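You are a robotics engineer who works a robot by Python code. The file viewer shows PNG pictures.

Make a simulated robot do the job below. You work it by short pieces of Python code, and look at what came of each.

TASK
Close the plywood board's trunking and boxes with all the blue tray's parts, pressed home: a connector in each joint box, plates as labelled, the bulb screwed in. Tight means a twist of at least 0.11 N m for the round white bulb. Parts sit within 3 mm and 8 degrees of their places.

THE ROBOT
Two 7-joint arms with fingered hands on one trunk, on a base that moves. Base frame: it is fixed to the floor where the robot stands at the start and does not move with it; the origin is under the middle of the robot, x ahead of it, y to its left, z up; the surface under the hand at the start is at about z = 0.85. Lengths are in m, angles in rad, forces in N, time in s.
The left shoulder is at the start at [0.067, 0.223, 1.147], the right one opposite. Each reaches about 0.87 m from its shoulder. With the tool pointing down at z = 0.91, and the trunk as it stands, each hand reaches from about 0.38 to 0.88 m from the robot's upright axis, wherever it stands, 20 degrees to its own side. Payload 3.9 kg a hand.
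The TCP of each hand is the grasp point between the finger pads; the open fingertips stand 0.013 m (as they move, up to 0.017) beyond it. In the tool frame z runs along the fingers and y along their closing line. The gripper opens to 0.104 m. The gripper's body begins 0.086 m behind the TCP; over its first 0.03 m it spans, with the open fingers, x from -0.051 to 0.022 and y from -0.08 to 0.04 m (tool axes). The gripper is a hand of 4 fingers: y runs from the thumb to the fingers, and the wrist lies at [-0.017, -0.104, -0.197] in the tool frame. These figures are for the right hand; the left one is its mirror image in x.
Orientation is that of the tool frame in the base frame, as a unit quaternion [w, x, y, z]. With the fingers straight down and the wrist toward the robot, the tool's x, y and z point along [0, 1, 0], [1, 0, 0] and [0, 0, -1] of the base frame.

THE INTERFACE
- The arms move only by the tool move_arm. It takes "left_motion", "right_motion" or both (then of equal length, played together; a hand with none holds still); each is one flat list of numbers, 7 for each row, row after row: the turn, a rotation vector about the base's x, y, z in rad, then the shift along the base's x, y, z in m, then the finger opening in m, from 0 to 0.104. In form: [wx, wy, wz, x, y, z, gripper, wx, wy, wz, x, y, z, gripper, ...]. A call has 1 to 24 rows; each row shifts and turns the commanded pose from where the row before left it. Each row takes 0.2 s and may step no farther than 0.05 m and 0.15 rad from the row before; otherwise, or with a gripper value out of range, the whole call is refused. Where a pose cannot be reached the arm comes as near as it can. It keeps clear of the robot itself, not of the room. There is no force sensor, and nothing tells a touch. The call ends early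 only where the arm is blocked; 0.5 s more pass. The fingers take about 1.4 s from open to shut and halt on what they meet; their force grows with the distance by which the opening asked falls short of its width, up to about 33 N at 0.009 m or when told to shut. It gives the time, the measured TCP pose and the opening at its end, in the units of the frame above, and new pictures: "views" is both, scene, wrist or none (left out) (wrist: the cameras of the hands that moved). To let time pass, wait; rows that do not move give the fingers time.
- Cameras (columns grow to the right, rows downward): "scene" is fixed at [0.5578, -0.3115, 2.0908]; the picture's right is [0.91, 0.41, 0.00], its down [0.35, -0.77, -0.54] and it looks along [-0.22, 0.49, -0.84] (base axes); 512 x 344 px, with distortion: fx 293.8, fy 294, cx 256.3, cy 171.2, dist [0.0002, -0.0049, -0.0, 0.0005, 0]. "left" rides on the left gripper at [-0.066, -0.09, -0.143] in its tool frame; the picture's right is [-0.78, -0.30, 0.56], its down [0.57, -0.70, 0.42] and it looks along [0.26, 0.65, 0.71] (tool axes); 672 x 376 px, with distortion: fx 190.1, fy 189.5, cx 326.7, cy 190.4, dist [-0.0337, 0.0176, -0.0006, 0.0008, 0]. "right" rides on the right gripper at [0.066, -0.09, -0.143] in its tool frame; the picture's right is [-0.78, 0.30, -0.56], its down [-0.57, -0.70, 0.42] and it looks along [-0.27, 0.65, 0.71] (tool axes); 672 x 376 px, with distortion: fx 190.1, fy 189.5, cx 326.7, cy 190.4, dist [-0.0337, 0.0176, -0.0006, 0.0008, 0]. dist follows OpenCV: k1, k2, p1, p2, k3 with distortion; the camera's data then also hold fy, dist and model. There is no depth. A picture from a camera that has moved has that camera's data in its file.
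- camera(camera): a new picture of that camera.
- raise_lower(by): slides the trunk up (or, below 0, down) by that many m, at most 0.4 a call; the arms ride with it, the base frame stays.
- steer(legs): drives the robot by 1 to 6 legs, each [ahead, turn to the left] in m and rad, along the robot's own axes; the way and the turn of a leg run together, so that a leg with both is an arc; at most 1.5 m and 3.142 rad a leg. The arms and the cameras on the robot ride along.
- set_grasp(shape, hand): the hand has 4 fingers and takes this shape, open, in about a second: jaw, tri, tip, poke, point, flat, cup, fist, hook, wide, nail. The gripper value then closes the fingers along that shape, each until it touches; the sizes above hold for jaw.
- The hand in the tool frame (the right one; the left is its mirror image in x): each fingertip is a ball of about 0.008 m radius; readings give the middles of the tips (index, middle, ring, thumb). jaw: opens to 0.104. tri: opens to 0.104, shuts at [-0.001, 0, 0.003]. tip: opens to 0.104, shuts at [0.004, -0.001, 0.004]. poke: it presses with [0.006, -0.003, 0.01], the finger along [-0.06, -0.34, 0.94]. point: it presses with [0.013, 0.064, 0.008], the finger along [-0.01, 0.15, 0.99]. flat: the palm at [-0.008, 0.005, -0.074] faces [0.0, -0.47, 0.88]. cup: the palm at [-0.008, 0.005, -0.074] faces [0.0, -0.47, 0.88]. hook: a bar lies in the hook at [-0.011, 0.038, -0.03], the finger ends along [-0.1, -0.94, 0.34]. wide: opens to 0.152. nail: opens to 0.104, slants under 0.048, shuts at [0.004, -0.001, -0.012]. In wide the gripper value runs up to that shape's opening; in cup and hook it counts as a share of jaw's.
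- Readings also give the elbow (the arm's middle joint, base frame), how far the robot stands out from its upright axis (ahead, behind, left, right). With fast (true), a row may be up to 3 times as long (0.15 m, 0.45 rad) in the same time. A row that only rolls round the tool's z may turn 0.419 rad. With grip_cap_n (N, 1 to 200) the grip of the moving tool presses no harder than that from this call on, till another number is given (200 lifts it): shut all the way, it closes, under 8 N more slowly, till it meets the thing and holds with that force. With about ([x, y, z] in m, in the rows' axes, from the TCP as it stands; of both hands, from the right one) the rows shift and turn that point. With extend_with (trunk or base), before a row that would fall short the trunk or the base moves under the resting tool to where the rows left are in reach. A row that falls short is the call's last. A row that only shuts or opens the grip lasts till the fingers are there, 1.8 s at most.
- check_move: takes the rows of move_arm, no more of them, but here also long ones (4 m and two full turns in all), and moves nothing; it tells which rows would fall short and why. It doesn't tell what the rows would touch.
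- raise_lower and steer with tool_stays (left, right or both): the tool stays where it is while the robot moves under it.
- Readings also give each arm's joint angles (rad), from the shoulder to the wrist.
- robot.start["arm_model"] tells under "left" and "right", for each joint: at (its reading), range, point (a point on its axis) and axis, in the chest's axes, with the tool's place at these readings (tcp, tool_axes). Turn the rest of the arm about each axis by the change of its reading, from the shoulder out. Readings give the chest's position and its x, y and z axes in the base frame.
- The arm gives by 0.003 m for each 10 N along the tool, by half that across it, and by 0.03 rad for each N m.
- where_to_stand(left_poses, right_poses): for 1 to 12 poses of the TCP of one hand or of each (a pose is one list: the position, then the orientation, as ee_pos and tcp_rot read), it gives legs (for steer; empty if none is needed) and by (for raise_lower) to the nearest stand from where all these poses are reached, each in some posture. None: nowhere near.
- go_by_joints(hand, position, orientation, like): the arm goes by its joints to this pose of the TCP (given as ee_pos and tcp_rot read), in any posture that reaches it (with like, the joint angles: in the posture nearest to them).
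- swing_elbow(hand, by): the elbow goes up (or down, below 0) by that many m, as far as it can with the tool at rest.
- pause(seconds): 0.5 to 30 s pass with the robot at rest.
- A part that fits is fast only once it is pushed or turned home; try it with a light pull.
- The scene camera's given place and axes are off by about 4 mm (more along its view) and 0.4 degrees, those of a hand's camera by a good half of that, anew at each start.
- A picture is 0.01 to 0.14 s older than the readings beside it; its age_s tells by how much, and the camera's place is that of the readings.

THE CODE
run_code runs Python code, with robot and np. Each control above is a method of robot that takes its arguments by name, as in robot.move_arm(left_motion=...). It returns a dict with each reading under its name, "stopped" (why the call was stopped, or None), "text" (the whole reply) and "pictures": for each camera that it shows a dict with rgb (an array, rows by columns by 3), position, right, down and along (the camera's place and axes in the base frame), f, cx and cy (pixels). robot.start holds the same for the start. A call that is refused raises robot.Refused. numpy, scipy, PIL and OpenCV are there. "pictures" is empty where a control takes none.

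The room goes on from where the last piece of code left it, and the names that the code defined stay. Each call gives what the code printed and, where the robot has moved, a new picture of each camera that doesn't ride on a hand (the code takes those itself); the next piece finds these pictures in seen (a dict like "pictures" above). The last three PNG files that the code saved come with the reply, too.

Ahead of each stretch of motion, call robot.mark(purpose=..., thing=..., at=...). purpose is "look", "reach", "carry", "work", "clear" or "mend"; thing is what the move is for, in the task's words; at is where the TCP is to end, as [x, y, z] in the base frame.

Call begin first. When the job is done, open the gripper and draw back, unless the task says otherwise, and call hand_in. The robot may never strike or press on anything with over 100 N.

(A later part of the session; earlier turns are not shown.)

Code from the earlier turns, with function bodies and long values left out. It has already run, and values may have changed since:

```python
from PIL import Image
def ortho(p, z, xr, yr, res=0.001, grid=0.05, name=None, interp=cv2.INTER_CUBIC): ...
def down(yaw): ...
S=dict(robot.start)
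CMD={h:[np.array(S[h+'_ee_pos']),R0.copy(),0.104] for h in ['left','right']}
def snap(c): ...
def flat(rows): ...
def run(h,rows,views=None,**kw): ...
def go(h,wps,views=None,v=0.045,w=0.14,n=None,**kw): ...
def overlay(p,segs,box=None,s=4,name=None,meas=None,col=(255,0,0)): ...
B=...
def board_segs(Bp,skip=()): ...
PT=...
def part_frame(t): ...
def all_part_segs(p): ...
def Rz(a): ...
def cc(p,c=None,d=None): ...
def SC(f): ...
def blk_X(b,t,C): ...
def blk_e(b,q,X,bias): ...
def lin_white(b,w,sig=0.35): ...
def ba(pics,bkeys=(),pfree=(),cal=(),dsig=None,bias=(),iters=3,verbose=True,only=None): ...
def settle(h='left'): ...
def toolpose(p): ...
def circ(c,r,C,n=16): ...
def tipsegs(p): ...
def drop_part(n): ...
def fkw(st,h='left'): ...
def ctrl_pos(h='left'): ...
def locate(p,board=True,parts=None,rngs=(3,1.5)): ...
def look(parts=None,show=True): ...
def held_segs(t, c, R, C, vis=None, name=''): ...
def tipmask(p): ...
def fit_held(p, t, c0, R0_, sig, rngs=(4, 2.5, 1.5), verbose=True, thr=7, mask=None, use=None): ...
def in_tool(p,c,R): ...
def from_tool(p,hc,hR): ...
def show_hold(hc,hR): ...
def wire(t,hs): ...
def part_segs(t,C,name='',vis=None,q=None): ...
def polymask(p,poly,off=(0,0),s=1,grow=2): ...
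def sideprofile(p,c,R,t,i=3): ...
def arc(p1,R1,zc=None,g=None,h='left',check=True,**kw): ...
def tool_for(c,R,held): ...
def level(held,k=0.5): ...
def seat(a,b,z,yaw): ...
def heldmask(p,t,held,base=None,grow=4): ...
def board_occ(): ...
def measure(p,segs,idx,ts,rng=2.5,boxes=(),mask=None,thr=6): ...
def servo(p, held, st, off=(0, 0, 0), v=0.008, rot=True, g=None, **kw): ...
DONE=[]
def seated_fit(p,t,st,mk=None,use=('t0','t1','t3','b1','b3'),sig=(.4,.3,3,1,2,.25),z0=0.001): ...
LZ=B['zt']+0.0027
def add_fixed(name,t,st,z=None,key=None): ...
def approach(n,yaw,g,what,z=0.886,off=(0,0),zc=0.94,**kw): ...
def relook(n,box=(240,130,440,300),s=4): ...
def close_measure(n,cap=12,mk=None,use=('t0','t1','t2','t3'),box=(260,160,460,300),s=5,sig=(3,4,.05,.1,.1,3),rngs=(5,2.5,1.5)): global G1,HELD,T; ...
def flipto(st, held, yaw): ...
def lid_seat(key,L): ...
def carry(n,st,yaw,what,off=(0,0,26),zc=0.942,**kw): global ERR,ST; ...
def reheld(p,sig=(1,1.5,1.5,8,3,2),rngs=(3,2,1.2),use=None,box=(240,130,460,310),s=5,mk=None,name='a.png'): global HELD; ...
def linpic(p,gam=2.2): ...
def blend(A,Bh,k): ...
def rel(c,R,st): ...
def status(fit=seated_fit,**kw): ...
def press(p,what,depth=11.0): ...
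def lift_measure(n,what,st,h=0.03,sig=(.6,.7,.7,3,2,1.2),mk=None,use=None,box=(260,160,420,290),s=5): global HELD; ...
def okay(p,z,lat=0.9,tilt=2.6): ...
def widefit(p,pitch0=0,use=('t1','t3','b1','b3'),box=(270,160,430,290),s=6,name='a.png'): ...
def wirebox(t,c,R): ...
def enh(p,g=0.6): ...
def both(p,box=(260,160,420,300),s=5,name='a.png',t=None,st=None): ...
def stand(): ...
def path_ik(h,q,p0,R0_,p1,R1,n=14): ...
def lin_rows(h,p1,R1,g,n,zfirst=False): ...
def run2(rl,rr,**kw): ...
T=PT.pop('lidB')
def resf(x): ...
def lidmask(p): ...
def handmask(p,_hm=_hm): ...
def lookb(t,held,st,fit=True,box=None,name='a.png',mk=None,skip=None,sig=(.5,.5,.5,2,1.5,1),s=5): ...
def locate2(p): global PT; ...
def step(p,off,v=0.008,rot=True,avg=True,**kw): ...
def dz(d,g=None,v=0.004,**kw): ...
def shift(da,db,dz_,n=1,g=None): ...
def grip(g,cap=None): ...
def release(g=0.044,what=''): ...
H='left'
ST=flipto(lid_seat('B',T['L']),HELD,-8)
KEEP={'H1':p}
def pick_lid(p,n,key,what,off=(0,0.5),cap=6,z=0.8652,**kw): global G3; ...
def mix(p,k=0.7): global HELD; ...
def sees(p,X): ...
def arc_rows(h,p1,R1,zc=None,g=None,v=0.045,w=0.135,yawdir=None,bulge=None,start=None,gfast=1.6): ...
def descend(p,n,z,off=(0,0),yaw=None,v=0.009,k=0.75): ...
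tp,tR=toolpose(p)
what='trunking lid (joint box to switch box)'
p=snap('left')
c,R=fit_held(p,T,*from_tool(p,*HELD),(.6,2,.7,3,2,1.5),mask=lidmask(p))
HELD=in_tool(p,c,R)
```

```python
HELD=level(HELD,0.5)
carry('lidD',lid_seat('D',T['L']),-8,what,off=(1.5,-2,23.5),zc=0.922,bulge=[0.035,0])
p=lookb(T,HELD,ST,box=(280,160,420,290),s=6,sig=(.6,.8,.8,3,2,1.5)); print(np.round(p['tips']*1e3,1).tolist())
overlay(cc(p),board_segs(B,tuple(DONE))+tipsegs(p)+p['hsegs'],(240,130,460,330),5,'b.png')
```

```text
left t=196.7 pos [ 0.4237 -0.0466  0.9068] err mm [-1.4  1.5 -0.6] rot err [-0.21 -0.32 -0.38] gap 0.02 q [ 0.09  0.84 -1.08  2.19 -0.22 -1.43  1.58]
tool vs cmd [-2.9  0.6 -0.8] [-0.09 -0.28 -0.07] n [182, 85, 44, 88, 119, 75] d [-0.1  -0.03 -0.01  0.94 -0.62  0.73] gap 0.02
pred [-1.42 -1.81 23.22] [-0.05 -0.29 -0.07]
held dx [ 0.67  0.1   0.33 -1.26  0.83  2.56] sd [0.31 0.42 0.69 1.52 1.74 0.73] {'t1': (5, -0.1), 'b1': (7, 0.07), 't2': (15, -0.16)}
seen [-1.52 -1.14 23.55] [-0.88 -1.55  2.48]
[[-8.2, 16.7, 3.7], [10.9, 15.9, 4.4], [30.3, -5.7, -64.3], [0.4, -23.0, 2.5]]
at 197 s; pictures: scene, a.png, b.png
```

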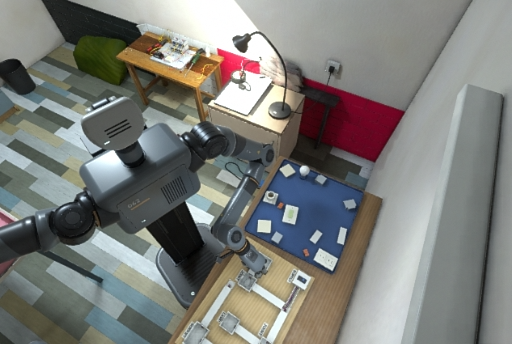

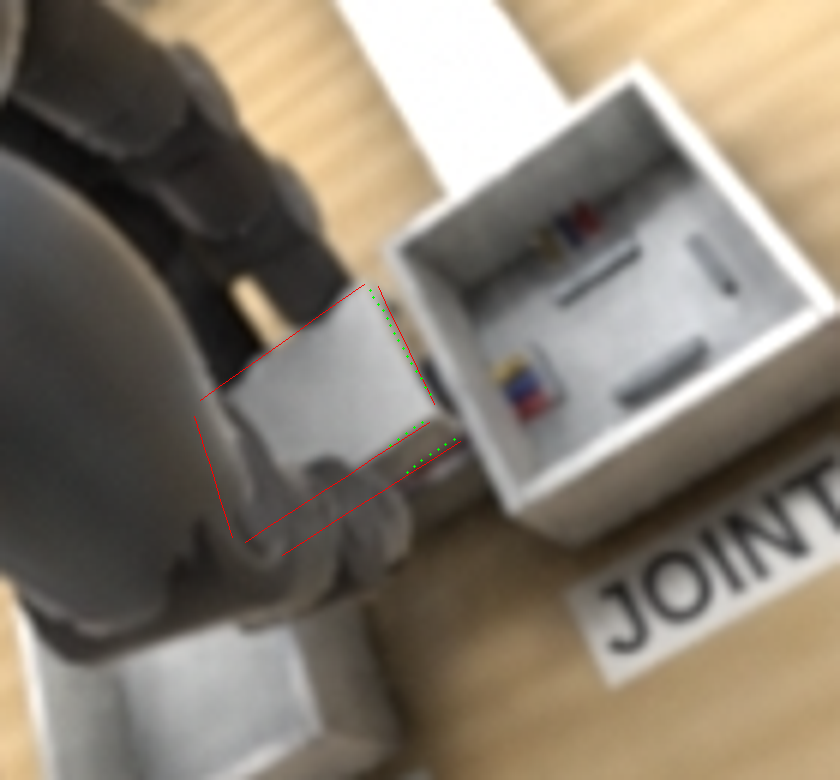

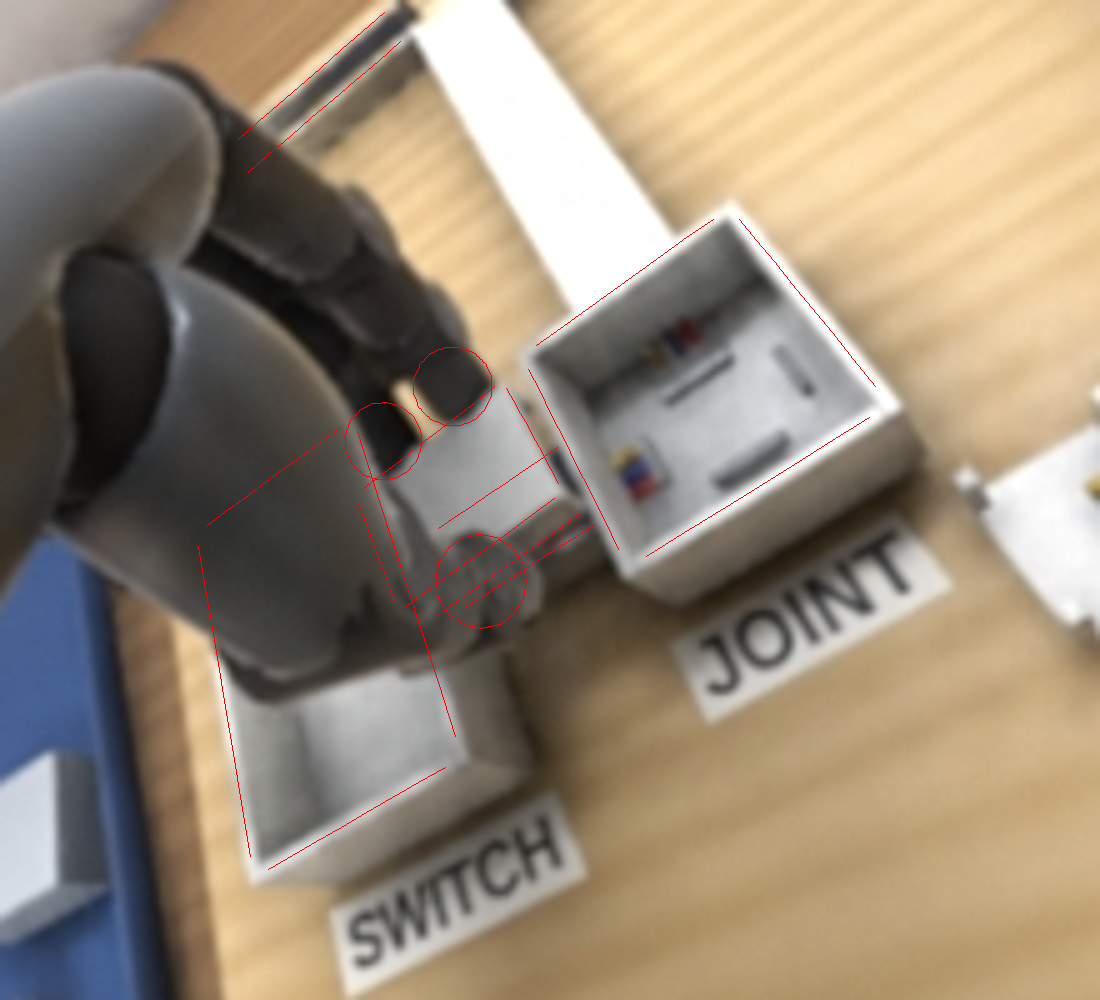

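```python
KEEP['D4']=p
mix(p,0.9)
step(p,(0,0,21.5),avg=False)
p=lookb(T,HELD,ST,box=(280,160,420,290),s=6,sig=(.6,.8,.8,3,2,1.5)); print(np.round(p['tips']*1e3,1).tolist())
```

```text
left t=197.3 pos [ 0.4246 -0.0454  0.9041] err mm [-2.3  1.9 -1.2] rot err [-0.17  0.01 -0.02] gap 0.02 q [ 0.1   0.86 -1.07  2.19 -0.17 -1.41  1.53]
tool vs cmd [-1.7  1.4 -0.8] [-0.1   0.01  0.09] n [178, 88, 88, 119, 75] d [-0.05 -0.02 -0.1   0.05 -1.06  0.41] gap 0.02
pred [ 1.09  0.96 21.5 ] [-0.04  0.29  0.16]
held dx [0.16 0.13 0.03 0.06 0.01 0.54] sd [0.3  0.42 0.69 1.51 1.74 0.71] {'t1': (5, -0.07), 'b1': (7, 0.04), 't2': (15, -0.04)}
seen [ 0.95  1.12 21.53] [-0.05  0.35  0.71]
[[-8.2, 16.7, 3.7], [10.9, 15.9, 4.4], [30.3, -5.7, -64.3], [0.4, -23.0, 2.5]]
at 197 s; pictures: scene, a.png
```

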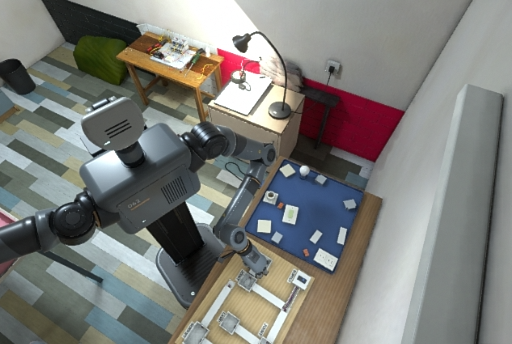

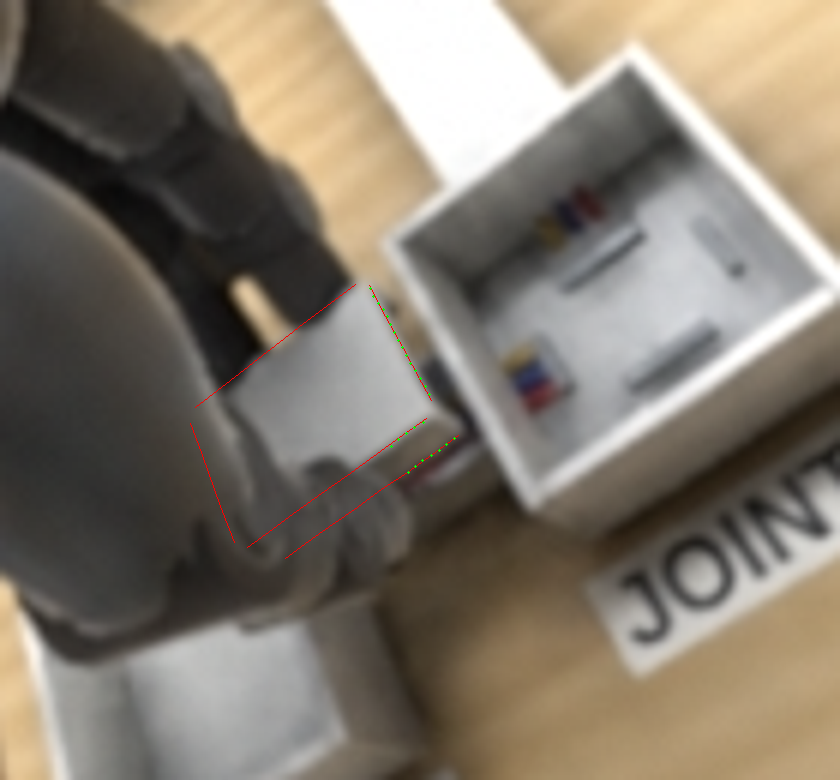

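```python
mix(p,0.7)
step(p,(-0.1,-0.1,20.6),avg=False)
p=lookb(T,HELD,ST,box=(280,160,420,290),s=6,sig=(.6,.8,.8,3,2,1.5)); print(np.round(p['tips']*1e3,1).tolist())
```

```text
left t=197.8 pos [ 0.4249 -0.0459  0.9037] err mm [-0.7  2.4 -0.7] rot err [ 0.19 -0.09 -0.12] gap 0.02 q [ 0.1   0.86 -1.08  2.18 -0.18 -1.41  1.53]
tool vs cmd [-1.7  1.8 -0.7] [ 0.13 -0.17  0.15] n [179, 87, 88, 119, 76] d [-0.06 -0.   -0.09  0.69 -1.99  0.64] gap 0.02
pred [-0.23  0.3  20.66] [ 0.26 -0.15  0.06]
held dx [-0.03 -0.11  0.03 -1.06  0.32  0.33] sd [0.3  0.41 0.69 1.49 1.74 0.71] {'t1': (6, 0.02), 'b1': (7, -0.0), 't2': (15, -0.04)}
seen [-0.12  0.27 20.69] [-0.06 -1.21  0.38]
[[-8.2, 16.7, 3.7], [10.9, 15.9, 4.4], [30.3, -5.7, -64.3], [0.4, -23.0, 2.5]]
at 198 s; pictures: scene, a.png
```

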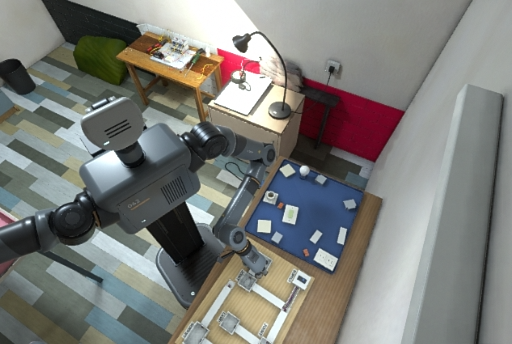

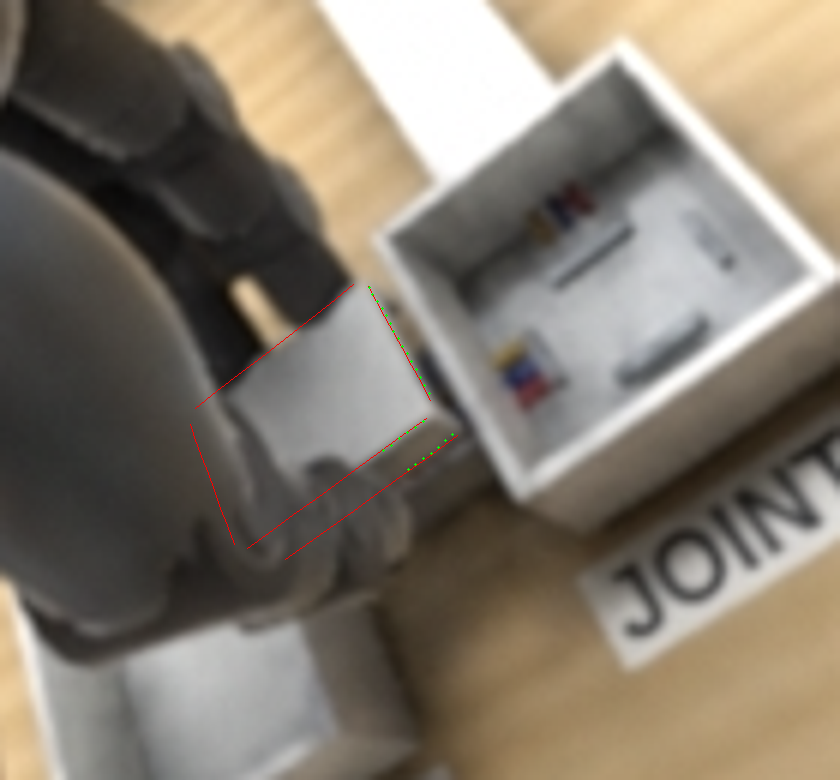

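```python
mix(p,0.4)
shift(0,-0.2,-2.0); 
dz(-8.5,v=0.004)
p=lookb(T,HELD,ST,box=(280,160,420,290),s=6,sig=(.6,.8,.8,3,2,1.5)); print(np.round(p['tips']*1e3,1).tolist())
```

```text
left t=198.3 pos [ 0.4241 -0.0462  0.9013] err mm [-1.4  2.3 -1.1] rot err [ 0.19 -0.09 -0.12] gap 0.02 q [ 0.1   0.85 -1.08  2.18 -0.19 -1.4   1.53]
left t=199.4 pos [ 0.4231 -0.0454  0.8932] err mm [-2.4  3.1 -0.7] rot err [ 0.19 -0.09 -0.12] gap 0.0199 q [ 0.1   0.85 -1.09  2.16 -0.2  -1.39  1.54]
tool vs cmd [-2.5  2.5 -0.1] [ 0.05 -0.15  0.17] n [173, 86, 87, 119, 73] d [-0.07 -0.   -0.    0.21 -1.12  0.44] gap 0.0199
pred [-1.03  0.64 10.74] [ 0.05 -0.57  0.22]
held dx [ 0.29  0.12  0.12  1.31 -0.19  0.11] sd [0.31 0.42 0.69 1.52 1.77 0.71] {'t1': (5, -0.08), 'b1': (6, 0.09), 't2': (15, -0.04)}
seen [-1.15  0.93 10.86] [0.24 0.75 0.32]
[[-8.2, 16.7, 3.7], [10.9, 15.9, 4.4], [30.3, -5.7, -64.3], [0.4, -23.0, 2.5]]
at 199 s; pictures: scene, a.png
```

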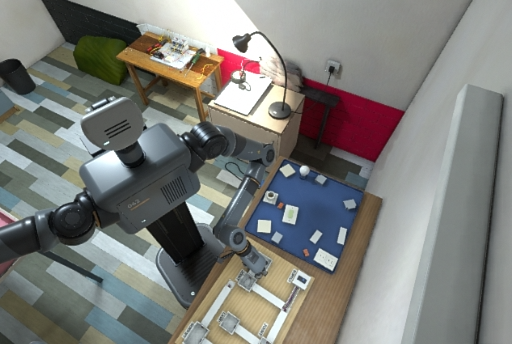

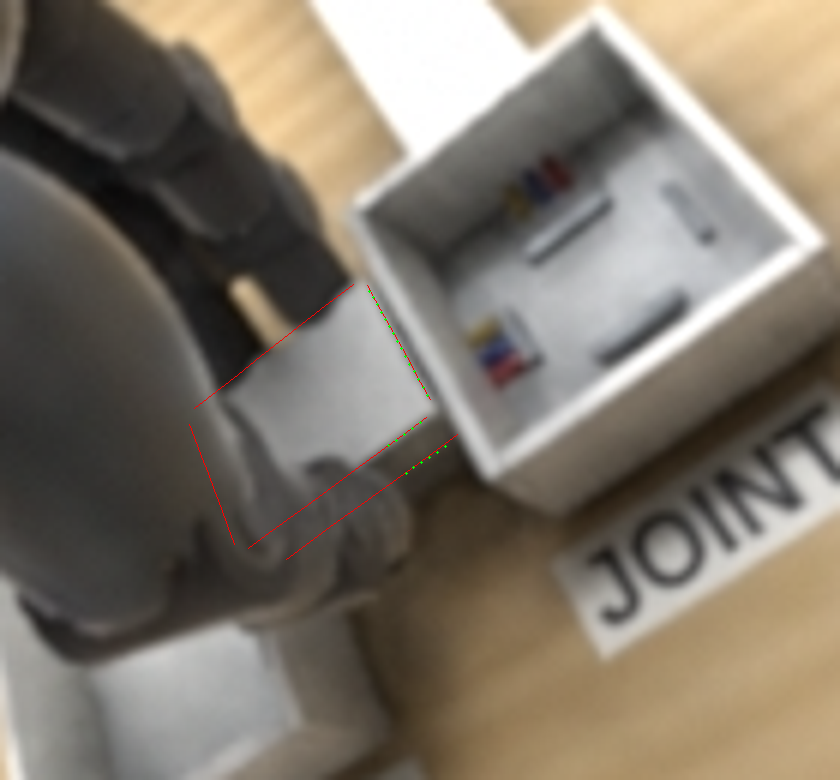

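```python
mix(p,0.4)
shift(1.3,-0.7,-1.6)
p=lookb(T,HELD,ST,box=(280,160,420,290),s=6,sig=(.6,.8,.8,3,2,1.5))
d_,a_=rel(*p['seen'],ST); d0,_=rel(*from_tool(p,*HELD),ST); m_=(d_+d0)/2
if abs(m_[0])<0.55:
    go(H,[(CMD[H][0]+Rz(B['yaw'])@np.array([-m_[0]+0.2,-m_[1]*0.7,-(d0[2]-2.6)])*1e-3,None,None)],v=0.004)
    p=lookb(T,HELD,ST,box=(280,160,420,290),s=6,sig=(.6,.8,1.5,3,2,1.5))
print(np.round(p['tips']*1e3,1).tolist())
```

```text
left t=199.8 pos [ 0.4246 -0.0462  0.8919] err mm [-2.1  3.2 -0.4] rot err [ 0.19 -0.09 -0.12] gap 0.0199 q [ 0.1   0.84 -1.09  2.15 -0.2  -1.38  1.54]
tool vs cmd [-2.5  2.8 -0. ] [ 0.11 -0.13  0.17] n [172, 84, 87, 119, 71] d [-0.07 -0.06 -0.05 -0.51  0.18  0.97] gap 0.0199
pred [0.18 0.36 9.31] [ 0.18 -0.02  0.25]
held dx [-0.95 -0.1  -0.42  0.68 -0.94  0.17] sd [0.29 0.42 0.69 1.54 1.74 0.7 ] {'t1': (6, -0.04), 'b1': (6, 0.02), 't2': (15, 0.14)}
seen [ 0.28 -0.59  8.89] [1.12 0.67 0.42]
left t=200.5 pos [ 0.4247 -0.0469  0.8865] err mm [-2.   2.4  0.9] rot err [ 0.03 -0.08 -0.12] gap 0.0208 q [ 0.1   0.84 -1.09  2.13 -0.2  -1.37  1.54]
tool vs cmd [-2.5  2.  -0.1] [ 0.07 -0.15  0.17] n [168, 83, 85, 119, 69] d [-0.06  0.   -0.05 -0.11 -0.73 -0.59] gap 0.0208
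pred [ 0.29 -0.29  2.55] [ 0.14 -0.04  0.26]
held dx [1.46 1.34 0.59 2.29 0.28 0.53] sd [0.35 0.52 1.02 1.58 1.8  0.72] {'t1': (4, -0.17), 'b1': (6, 0.29), 't2': (15, -0.21)}
seen [-1.06  1.17  3.14] [-0.15  2.25  0.79]
[[-8.2, 16.7, 3.7], [11.1, 15.0, 2.5], [30.3, -5.7, -64.3], [0.4, -23.0, 2.5]]
at 201 s; pictures: scene, a.png
```

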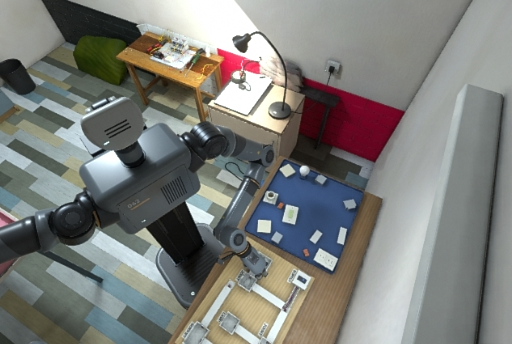

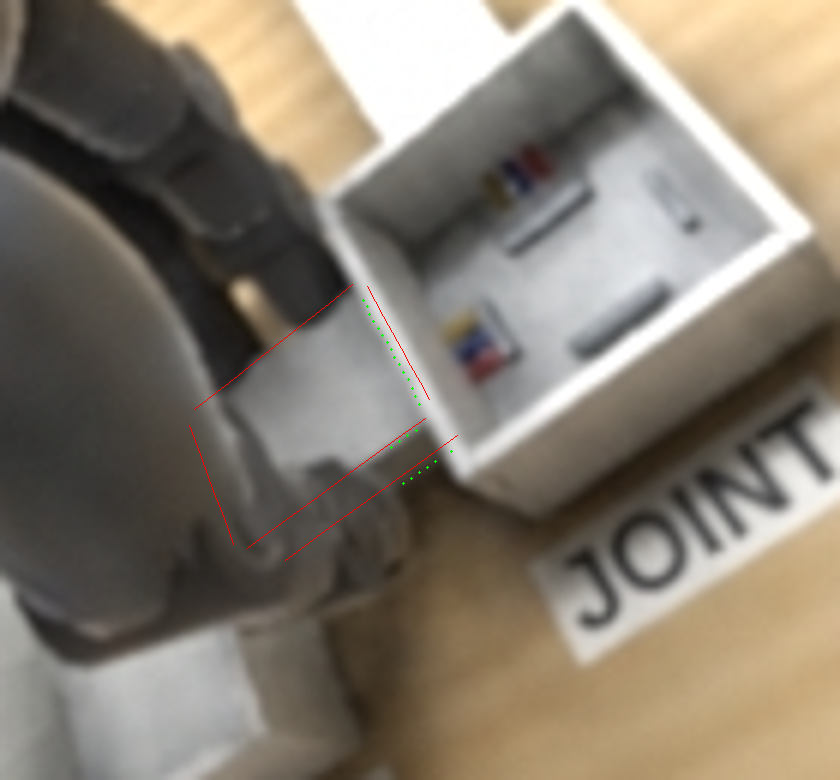

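```python
robot.mark(purpose='work',thing=what,at=[float(x) for x in tool_for(*ST,HELD)[0]])
d=11.5
dz(-2.5-d,v=0.003,grip_cap_n=14)
def fitD(p,t,st,**kw): return seated_fit(p,t,st,use=('t1','t3','b1'),sig=(.4,.1,3,1,1,.25),**kw)
p,r_=status(fit=fitD,z0=0.0003)
overlay(cc(p),p['hsegs'],(280,160,420,290),6,'a.png',p['hmeas']); print(np.round(p['tips']*1e3,1).tolist())
```

```text
left t=201.9 pos [ 0.4257 -0.0475  0.8793] err mm [-1.   1.8  7.7] rot err [-0.25 -0.46  0.03] gap 0.0202 q [ 0.11  0.83 -1.11  2.1  -0.22 -1.35  1.57]
tool vs cmd [-1.8  1.5  8.3] [-0.17 -0.6   0.33] n [167, 83, 85, 121, 66] d [-0.05 -0.06 -0.03 -0.28 -0.18  0.84] gap 0.0202
pred [ 1.01 -0.71 -3.13] [-0.03 -0.52  0.41]
seatfit [-0.   -0.   -0.52] [-0.02  0.68 -0.  ]
[[-7.8, 15.9, 2.2], [11.2, 13.6, 2.6], [30.3, -5.7, -64.3], [2.1, -24.2, 3.2]]
at 202 s; pictures: scene, a.png
```

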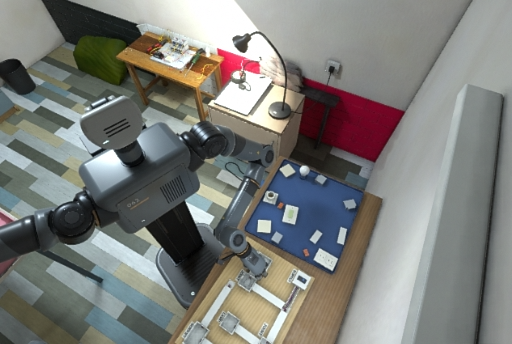

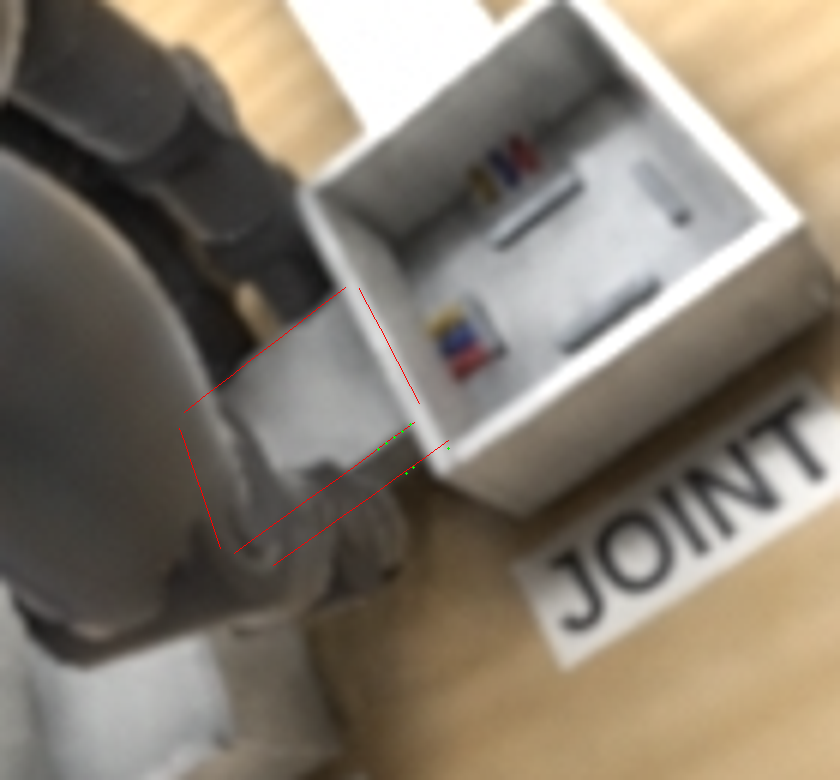

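```python
dz(d+1.8); p,r_=status(fit=fitD,z0=0.0005)
overlay(cc(p),p['hsegs'],(280,160,420,290),6,'a.png',p['hmeas']); print(np.round(p['tips']*1e3,1).tolist())
t=PT['lidA']
ims=[ortho(cc(q),0.861,(0.67,0.76),(0.19,0.32),0.00025,0.02) for q in (KEEP['H1'],KEEP['H3'])]
I=Image.new('RGB',(ims[0].width*2,ims[0].height))
for k,im in enumerate(ims): I.paste(im,(k*im.width,0))
I.save('b.png')
```

```text
left t=202.9 pos [ 0.4245 -0.0461  0.8822] err mm [-2.2  3.2 -2.7] rot err [ 0.12 -0.   -0.12] gap 0.0194 q [ 0.1   0.84 -1.1   2.12 -0.2  -1.36  1.56]
tool vs cmd [-1.9  2.2 -2.8] [ 0.13 -0.04  0.21] n [167, 83, 85, 120, 67] d [-0.11 -0.06 -0.07 -0.19 -0.64  0.91] gap 0.0194
pred [ 0.84 -0.05 -0.85] [0.18 0.08 0.29]
seatfit [-0.   -0.   -0.37] [-0.04  0.42  0.  ]
[[-8.5, 16.3, 4.0], [10.9, 15.1, 4.4], [30.3, -5.7, -64.3], [0.8, -23.2, 2.8]]
at 203 s; pictures: scene, a.png, b.png
```

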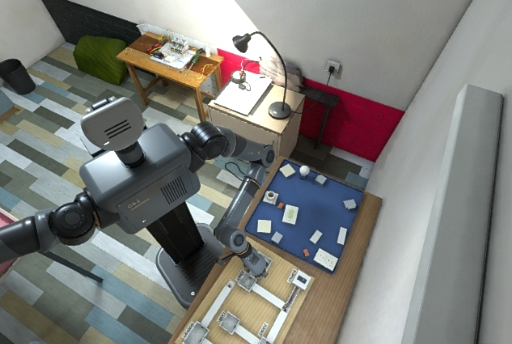

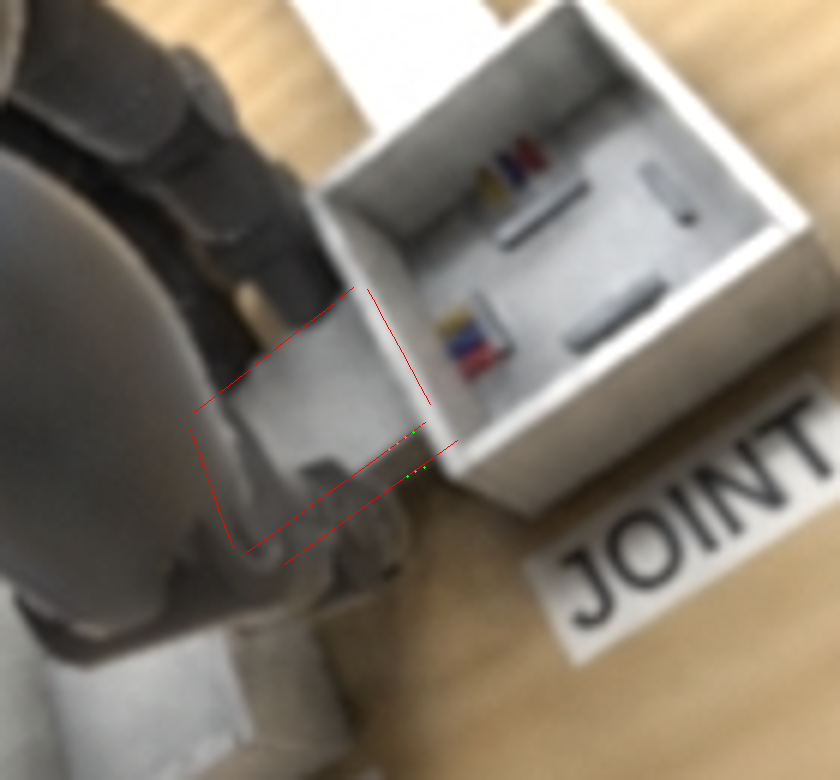

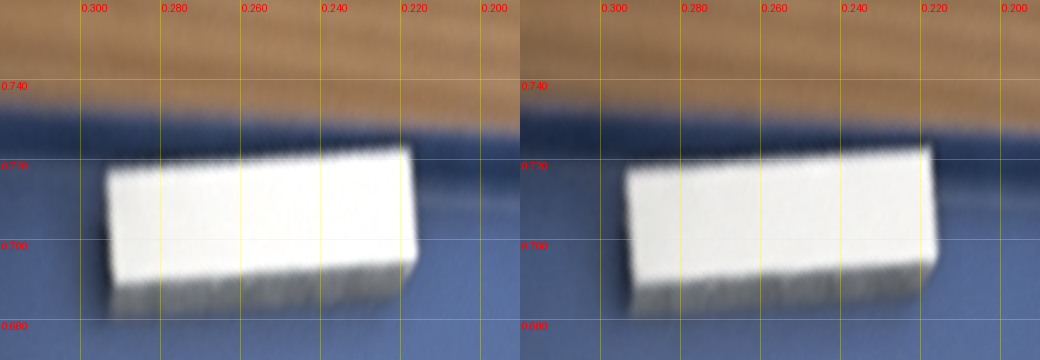

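```python
add_fixed('lidD',T,ST,LZ,'D')
release(0.040,'trunking lid (joint box to switch box)')
what='trunking lid (supply to tee)'
t=PT['lidA']; R=down(t['yaw']-90); pos=np.array([t['x'],t['y'],0.886])+R@np.array([-0.8,-26.5,0])*1e-3
robot.mark(purpose='reach',thing=what,at=[float(pos[0]),float(pos[1]),0.877])
rows=arc_rows('left',pos+[0.0012,-0.002,0.0005],R,0.935,0.040,start=[CMD['left'][0]+[0,0,0.014],CMD['left'][1],0.04])
rows=np.vstack([[0,0,0,0,0,0.014,0.04],rows]); print(rows[:4].round(4))
print(robot.check_move(left_motion=flat(rows))['text'].split('\n')[0])
run('left',rows)
p=relook('lidA',box=(260,140,420,290),s=5); tp,tR=toolpose(p); c,R=part_frame(PT['lidA']); print(tp.round(4),'lid in tool',(tR.T@(c-tp)*1e3).round(1))
```

```text
left t=204.5 pos [ 0.4262 -0.0466  0.8857] err mm [-0.5  2.7  0.8] rot err [ 0.1  -0.16 -0.12] gap 0.0413 q [ 0.1   0.84 -1.1   2.13 -0.2  -1.36  1.55]
[[ 0.      0.      0.      0.      0.      0.014   0.04  ]
 [-0.     -0.      0.0006  0.0006  0.0007  0.0215  0.04  ]
 [-0.0016 -0.0007  0.0218  0.0206  0.0243  0.0146  0.04  ]
 [-0.002  -0.0009  0.0267  0.0254  0.0299  0.      0.04  ]]
every row is in reach
left t=207.8 pos [0.6787 0.2511 0.8879] err mm [-2.2  1.2  1.4] rot err [-0.33  0.31 -0.3 ] gap 0.0414 q [-0.02  1.31 -0.62  1.64  0.43 -0.64  1.34]
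lidA moved 0.9 0.1 -0.2 pts 41 tool vs cmd [-1.8  2.2  0.6] tips [[-8.4, 27.4, 3.6], [11.6, 26.7, 4.4], [-0.4, -28.8, 1.3]]
[0.6791 0.2521 0.8871] lid in tool [ 0.7 28.1 26.1]
at 208 s; pictures: scene, a.png
```

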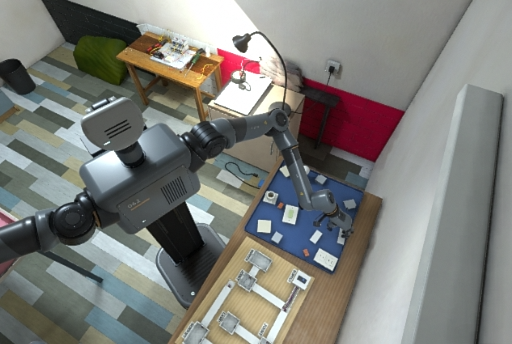

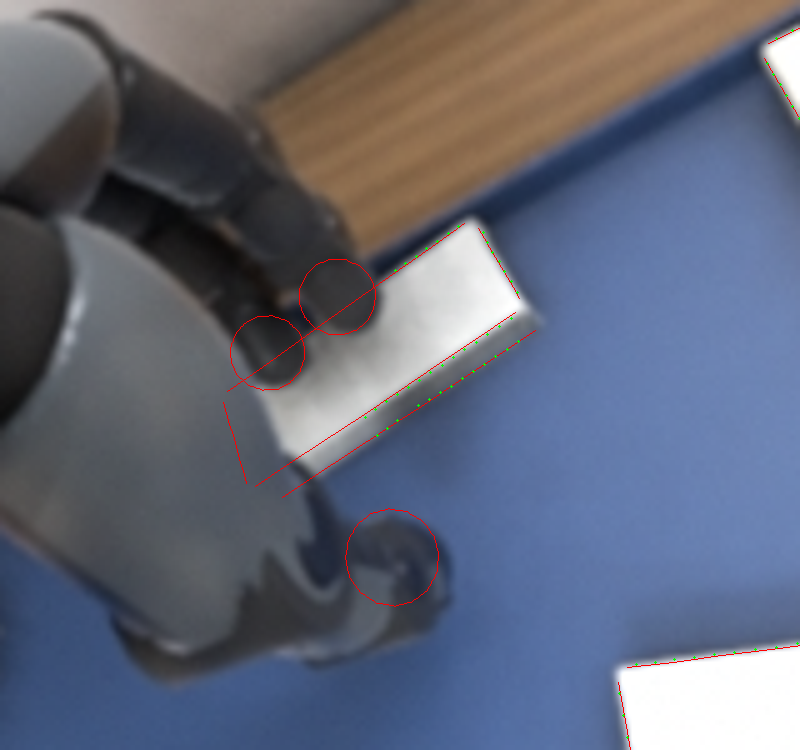

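```python
t=PT['lidA']
robot.mark(purpose='work',thing=what,at=[float(t['x']-0.054),float(t['y']+0.006),0.876])
descend(p,'lidA',0.8752,(-1.2,-24.0),v=0.007)
q=snap('left'); q['skip']=tuple(DONE); tp,tR=locate(q); print(tp.round(4),((tp-CMD[H][0])*1e3).round(1),np.round(q['tips'][[0,1,3]]*1e3,1).tolist())
go(H,[(CMD[H][0]+[-0.031,0.007,0],None,None)],v=0.009)
q=snap('left'); q['skip']=tuple(DONE); tp,tR=locate(q,True,[k for k in PT if k!='lidA']); print(tp.round(4),((tp-CMD[H][0])*1e3).round(1),np.round(q['tips'][[0,1,3]]*1e3,1).tolist())
overlay(cc(q),all_part_segs(q)+tipsegs(q),(260,140,420,290),5,'a.png')
```

```text
left t=208.7 pos [0.6833 0.2511 0.8775] err mm [-1.5  1.5  2.5] rot err [-0.17  0.16 -0.3 ] gap 0.0413 q [ 0.01  1.27 -0.66  1.59  0.41 -0.62  1.34]
[0.6839 0.2521 0.8765] [-0.9  2.6  1.6] [[-9.1, 27.6, 4.3], [11.6, 26.7, 4.4], [-0.4, -28.8, 1.3]]
left t=210.0 pos [0.6518 0.2585 0.8752] err mm [-2.   1.9  0.2] rot err [-0.17  0.16 -0.3 ] gap 0.0408 q [-0.12  1.31 -0.59  1.69  0.32 -0.62  1.42]
[0.6513 0.2594 0.8747] [-2.5  2.9 -0.3] [[-9.1, 27.6, 4.3], [10.6, 28.2, 3.7], [-0.4, -28.8, 1.3]]
at 210 s; pictures: scene, a.png
```

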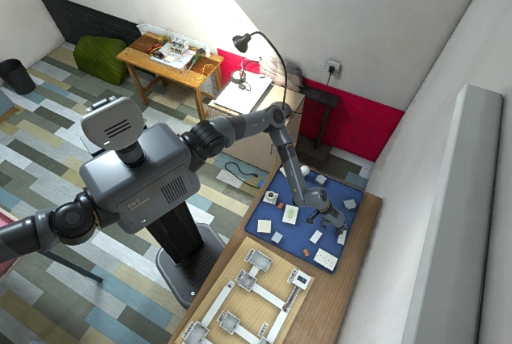

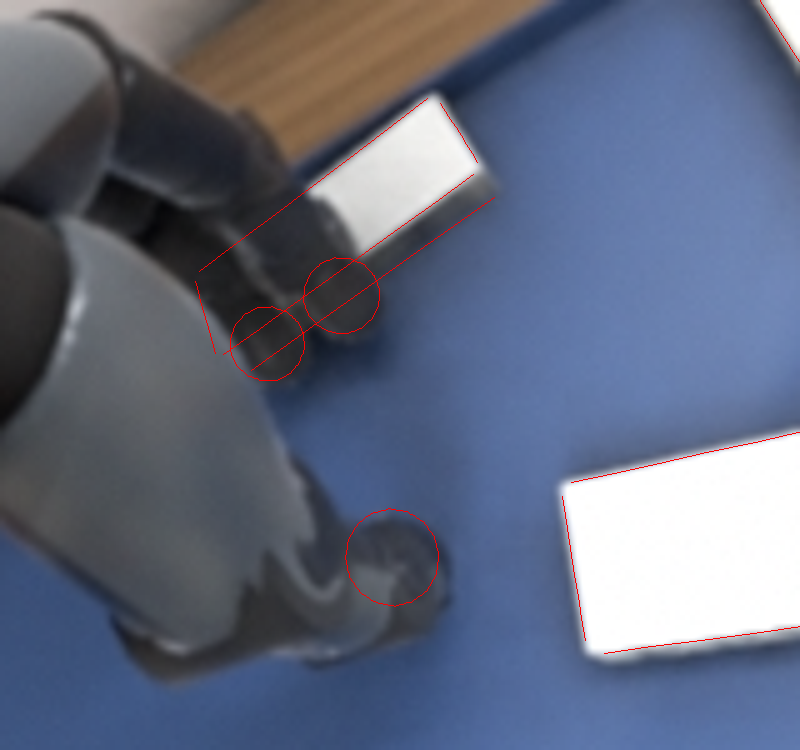

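```python
PT['lidA'].update(x=0.7063,y=0.2545,yaw=93.85)
t=PT['lidA']; R=CMD[H][1]; pos=np.array([t['x'],t['y'],0.8795])+R@np.array([5,-15.1,0])*1e-3
robot.mark(purpose='mend',thing=what,at=[float(pos[0]),float(pos[1]),0.873])
e=np.array([-0.0016,0.0024,0])
go(H,[(CMD[H][0]+[0.002,0,0.007],None,None),(pos-e+[0,0,0.002],None,None),(pos-e,None,None)],v=0.02)
q=snap('left'); q['skip']=tuple(DONE); tp,tR=locate(q,True,[k for k in PT if k!='lidA']); c,Rl=part_frame(t)
print(tp.round(4),((tp-CMD[H][0])*1e3).round(1),'lid in tool',(tR.T@(c-tp)*1e3).round(1),np.round(q['tips'][[0,1,3]]*1e3,1).tolist())
overlay(cc(q),all_part_segs(q)+tipsegs(q),(280,150,400,270),7,'a.png')
ortho(cc(q),0.861,(0.67,0.76),(0.17,0.30),0.0002,0.01,'b.png')
```

```text
left t=211.2 pos [0.6903 0.2604 0.8798] err mm [-2.2  4.3  0.3] rot err [-0.08  0.08 -0.38] gap 0.0421 q [ 0.02  1.28 -0.65  1.57  0.44 -0.61  1.3 ]
[0.6905 0.2592 0.8797] [-2.   3.1  0.2] lid in tool [-5.7 15.5 18.8] [[-9.2, 28.2, 3.3], [10.6, 28.2, 3.7], [-0.4, -28.8, 1.3]]
at 211 s; pictures: scene, a.png, b.png
```

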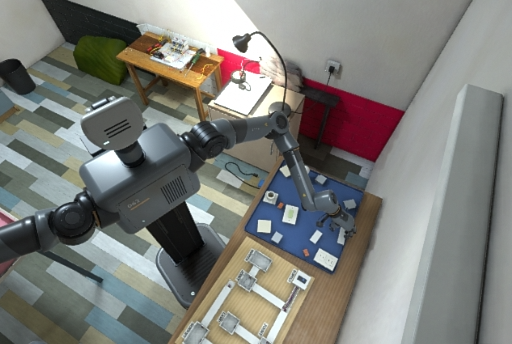

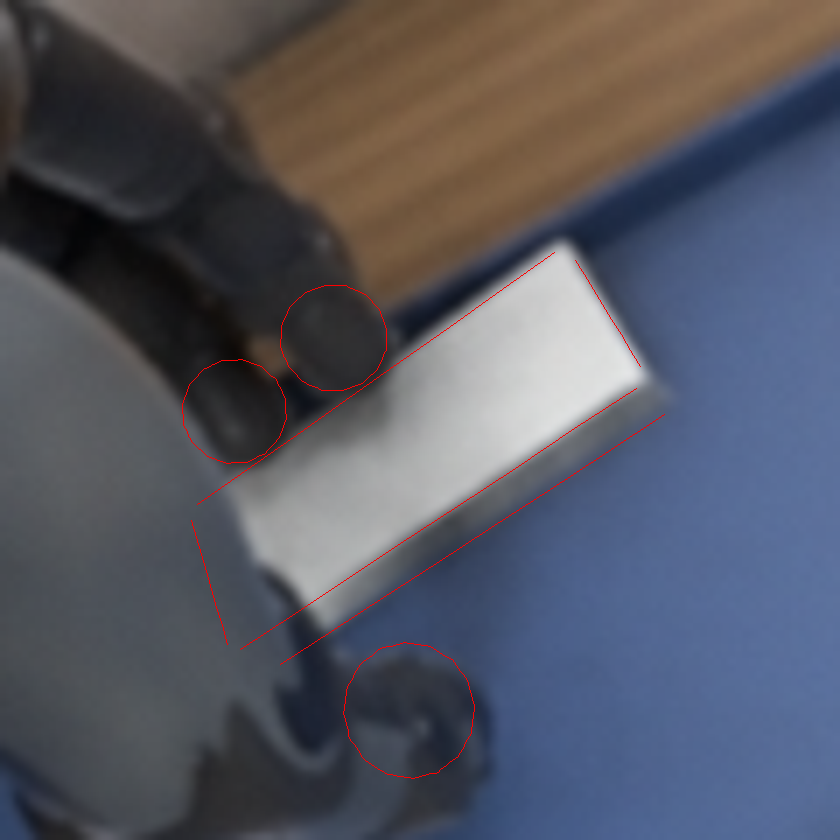

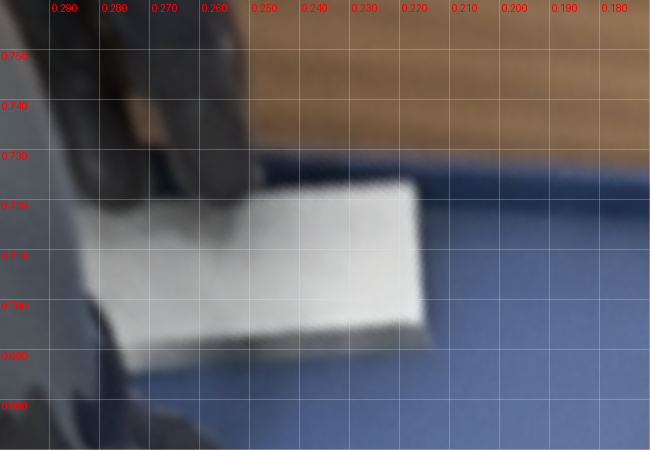

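```python
robot.mark(purpose='work',thing=what,at=[0.660,0.266,0.873])
go(H,[(CMD[H][0]+[0.0003,0,-0.0078],None,None)],v=0.005)
q=snap('left'); q['skip']=tuple(DONE); tp,tR=locate(q,True,[k for k in PT if k!='lidA'])
print(tp.round(4),((tp-CMD[H][0])*1e3).round(1),np.round(q['tips'][[0,1,3]]*1e3,1).tolist())
if tp[2]<0.8748:
    go(H,[(CMD[H][0]+[-0.032,0.006,0.0003],None,None)],v=0.009)
    q=snap('left'); q['skip']=tuple(DONE); tp,tR=locate(q,True,[k for k in PT if k!='lidA'])
    print(tp.round(4),((tp-CMD[H][0])*1e3).round(1),np.round(q['tips'][[0,1,3]]*1e3,1).tolist())
overlay(cc(q),all_part_segs(q)+tipsegs(q),(270,140,420,280),6,'a.png')
ortho(cc(q),0.861,(0.64,0.74),(0.18,0.31),0.0002,0.01,'b.png')
```

```text
left t=212.1 pos [0.6916 0.2586 0.8764] err mm [-1.2  2.5  4.7] rot err [-0.07 -0.41 -0.3 ] gap 0.0415 q [ 0.02  1.25 -0.65  1.54  0.42 -0.6   1.3 ]
[0.6926 0.2592 0.8762] [-0.2  3.1  4.5] [[-8.7, 26.3, 3.8], [10.6, 28.5, 3.1], [-0.4, -28.8, 1.3]]
at 212 s; pictures: scene, a.png, b.png
```

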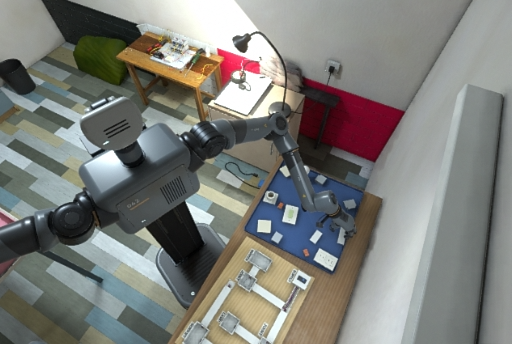

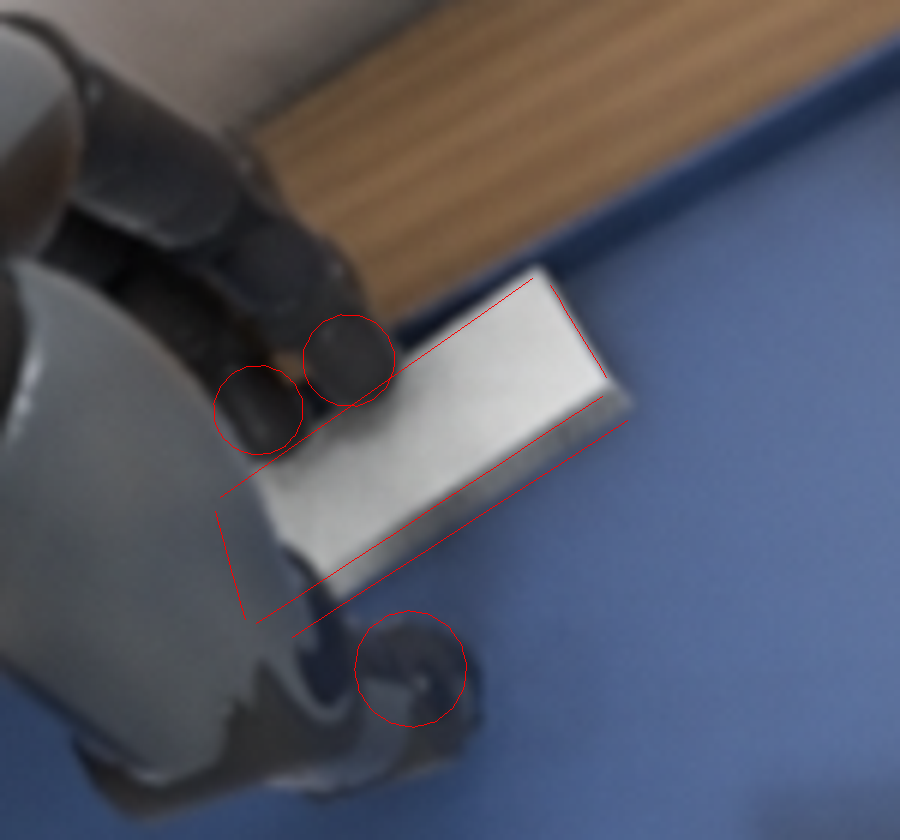

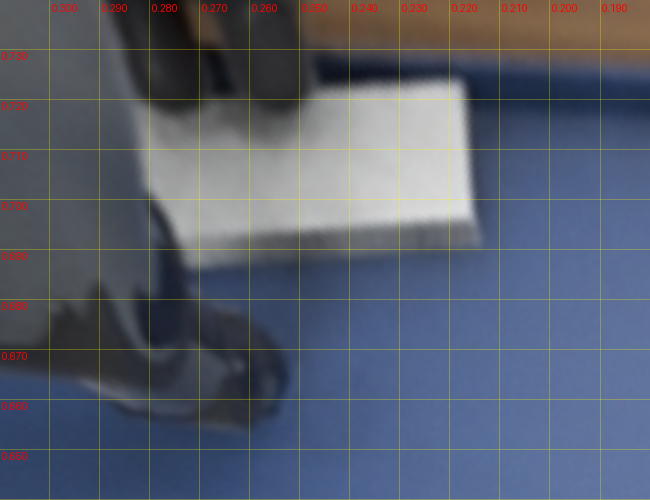

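```python
go(H,[(CMD[H][0]+[-0.006,0.0005,0.0006],None,None)],v=0.002)
q=snap('left'); q['skip']=tuple(DONE); tp,tR=locate(q,True,[k for k in PT if k!='lidA'])
print(tp.round(4),((tp-CMD[H][0])*1e3).round(1),np.round(q['tips'][[0,1,3]]*1e3,1).tolist())
overlay(cc(q),all_part_segs(q)+tipsegs(q),(270,140,420,280),6,'a.png')
ortho(cc(q),0.861,(0.64,0.74),(0.18,0.31),0.0002,0.01,'b.png')
```

```text
left t=213.4 pos [0.6869 0.258  0.8763] err mm [0.1 1.4 4. ] rot err [ 0.1  -0.56 -0.38] gap 0.0422 q [ 0.01  1.28 -0.66  1.57  0.4  -0.6   1.34]
[0.6878 0.2587 0.8763] [1.  2.1 4. ] [[-9.1, 29.0, 4.3], [11.4, 27.7, 4.8], [-0.4, -28.8, 1.3]]
at 214 s; pictures: scene, a.png, b.png
```

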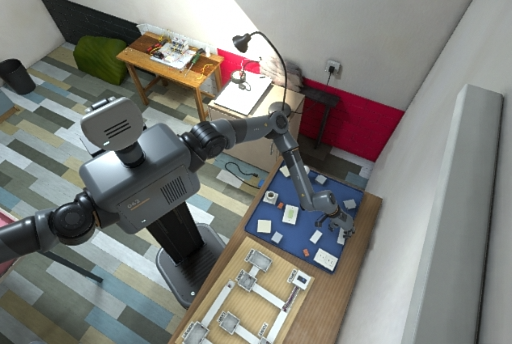

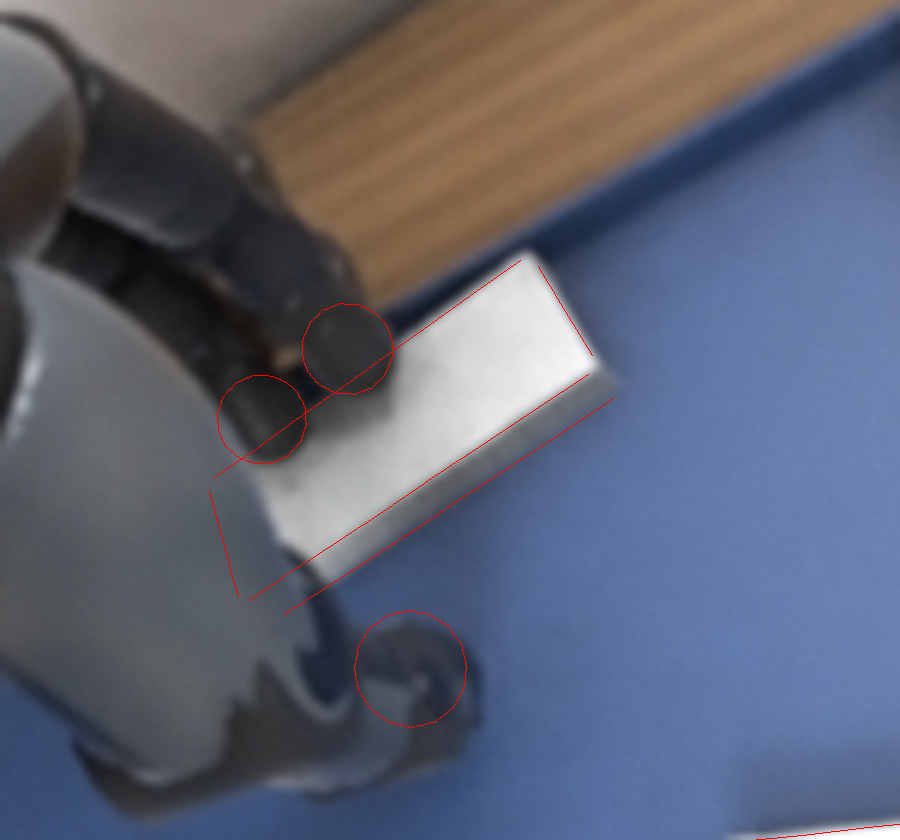

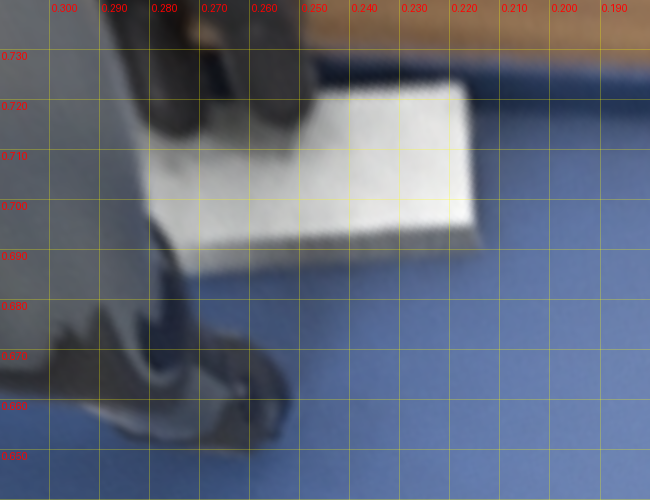

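```python
robot.mark(purpose='mend',thing=what,at=[0.690,0.292,0.873])
e=np.array([-0.0016,0.0026,0]); pos=np.array([0.6897,0.2915,0.879])
go(H,[(CMD[H][0]+[0.001,0.001,0.009],None,None),(pos-e+[0,0,0.002],None,None),(pos-e,None,None)],v=0.018)
q=snap('left'); q['skip']=tuple(DONE); tp,tR=locate(q,True,[k for k in PT if k!='lidA'])
print(tp.round(4),((tp-CMD[H][0])*1e3).round(1),[((tp+tR@x)*1e3).round(1).tolist() for x in q['tips'][:2]])
ix=tp+tR@q['tips'][0]
go(H,[(CMD[H][0]+[np.clip(0.7185-ix[0],-0.002,0.002),0,-0.0045],None,None)],v=0.005)
q=snap('left'); q['skip']=tuple(DONE); tp,tR=locate(q,True,[k for k in PT if k!='lidA'])
print(tp.round(4),((tp-CMD[H][0])*1e3).round(1),[((tp+tR@x)*1e3).round(1).tolist() for x in q['tips'][:2]])
overlay(cc(q),all_part_segs(q)+tipsegs(q),(280,120,440,270),5,'a.png')
ortho(cc(q),0.861,(0.66,0.75),(0.19,0.32),0.0002,0.01,'b.png')
```

```text
left t=215.4 pos [0.6901 0.291  0.8801] err mm [-1.2  2.1  1.1] rot err [ 0.08  0.08 -0.3 ] gap 0.0411 q [-0.01  1.33 -0.65  1.54  0.47 -0.53  1.3 ]
[0.6898 0.2918 0.879 ] [-1.5  2.9 -0. ] [[719.4, 284.6, 874.5], [716.5, 304.8, 874.8]]
left t=216.1 pos [0.6884 0.2923 0.8763] err mm [-2.   3.4  1.8] rot err [ 0.08  0.08 -0.3 ] gap 0.0413 q [-0.02  1.32 -0.65  1.53  0.46 -0.52  1.3 ]
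[0.6889 0.2923 0.8753] [-1.5  3.4  0.8] [[718.4, 285.1, 870.8], [715.5, 305.3, 871.1]]
at 216 s; pictures: scene, a.png, b.png
```

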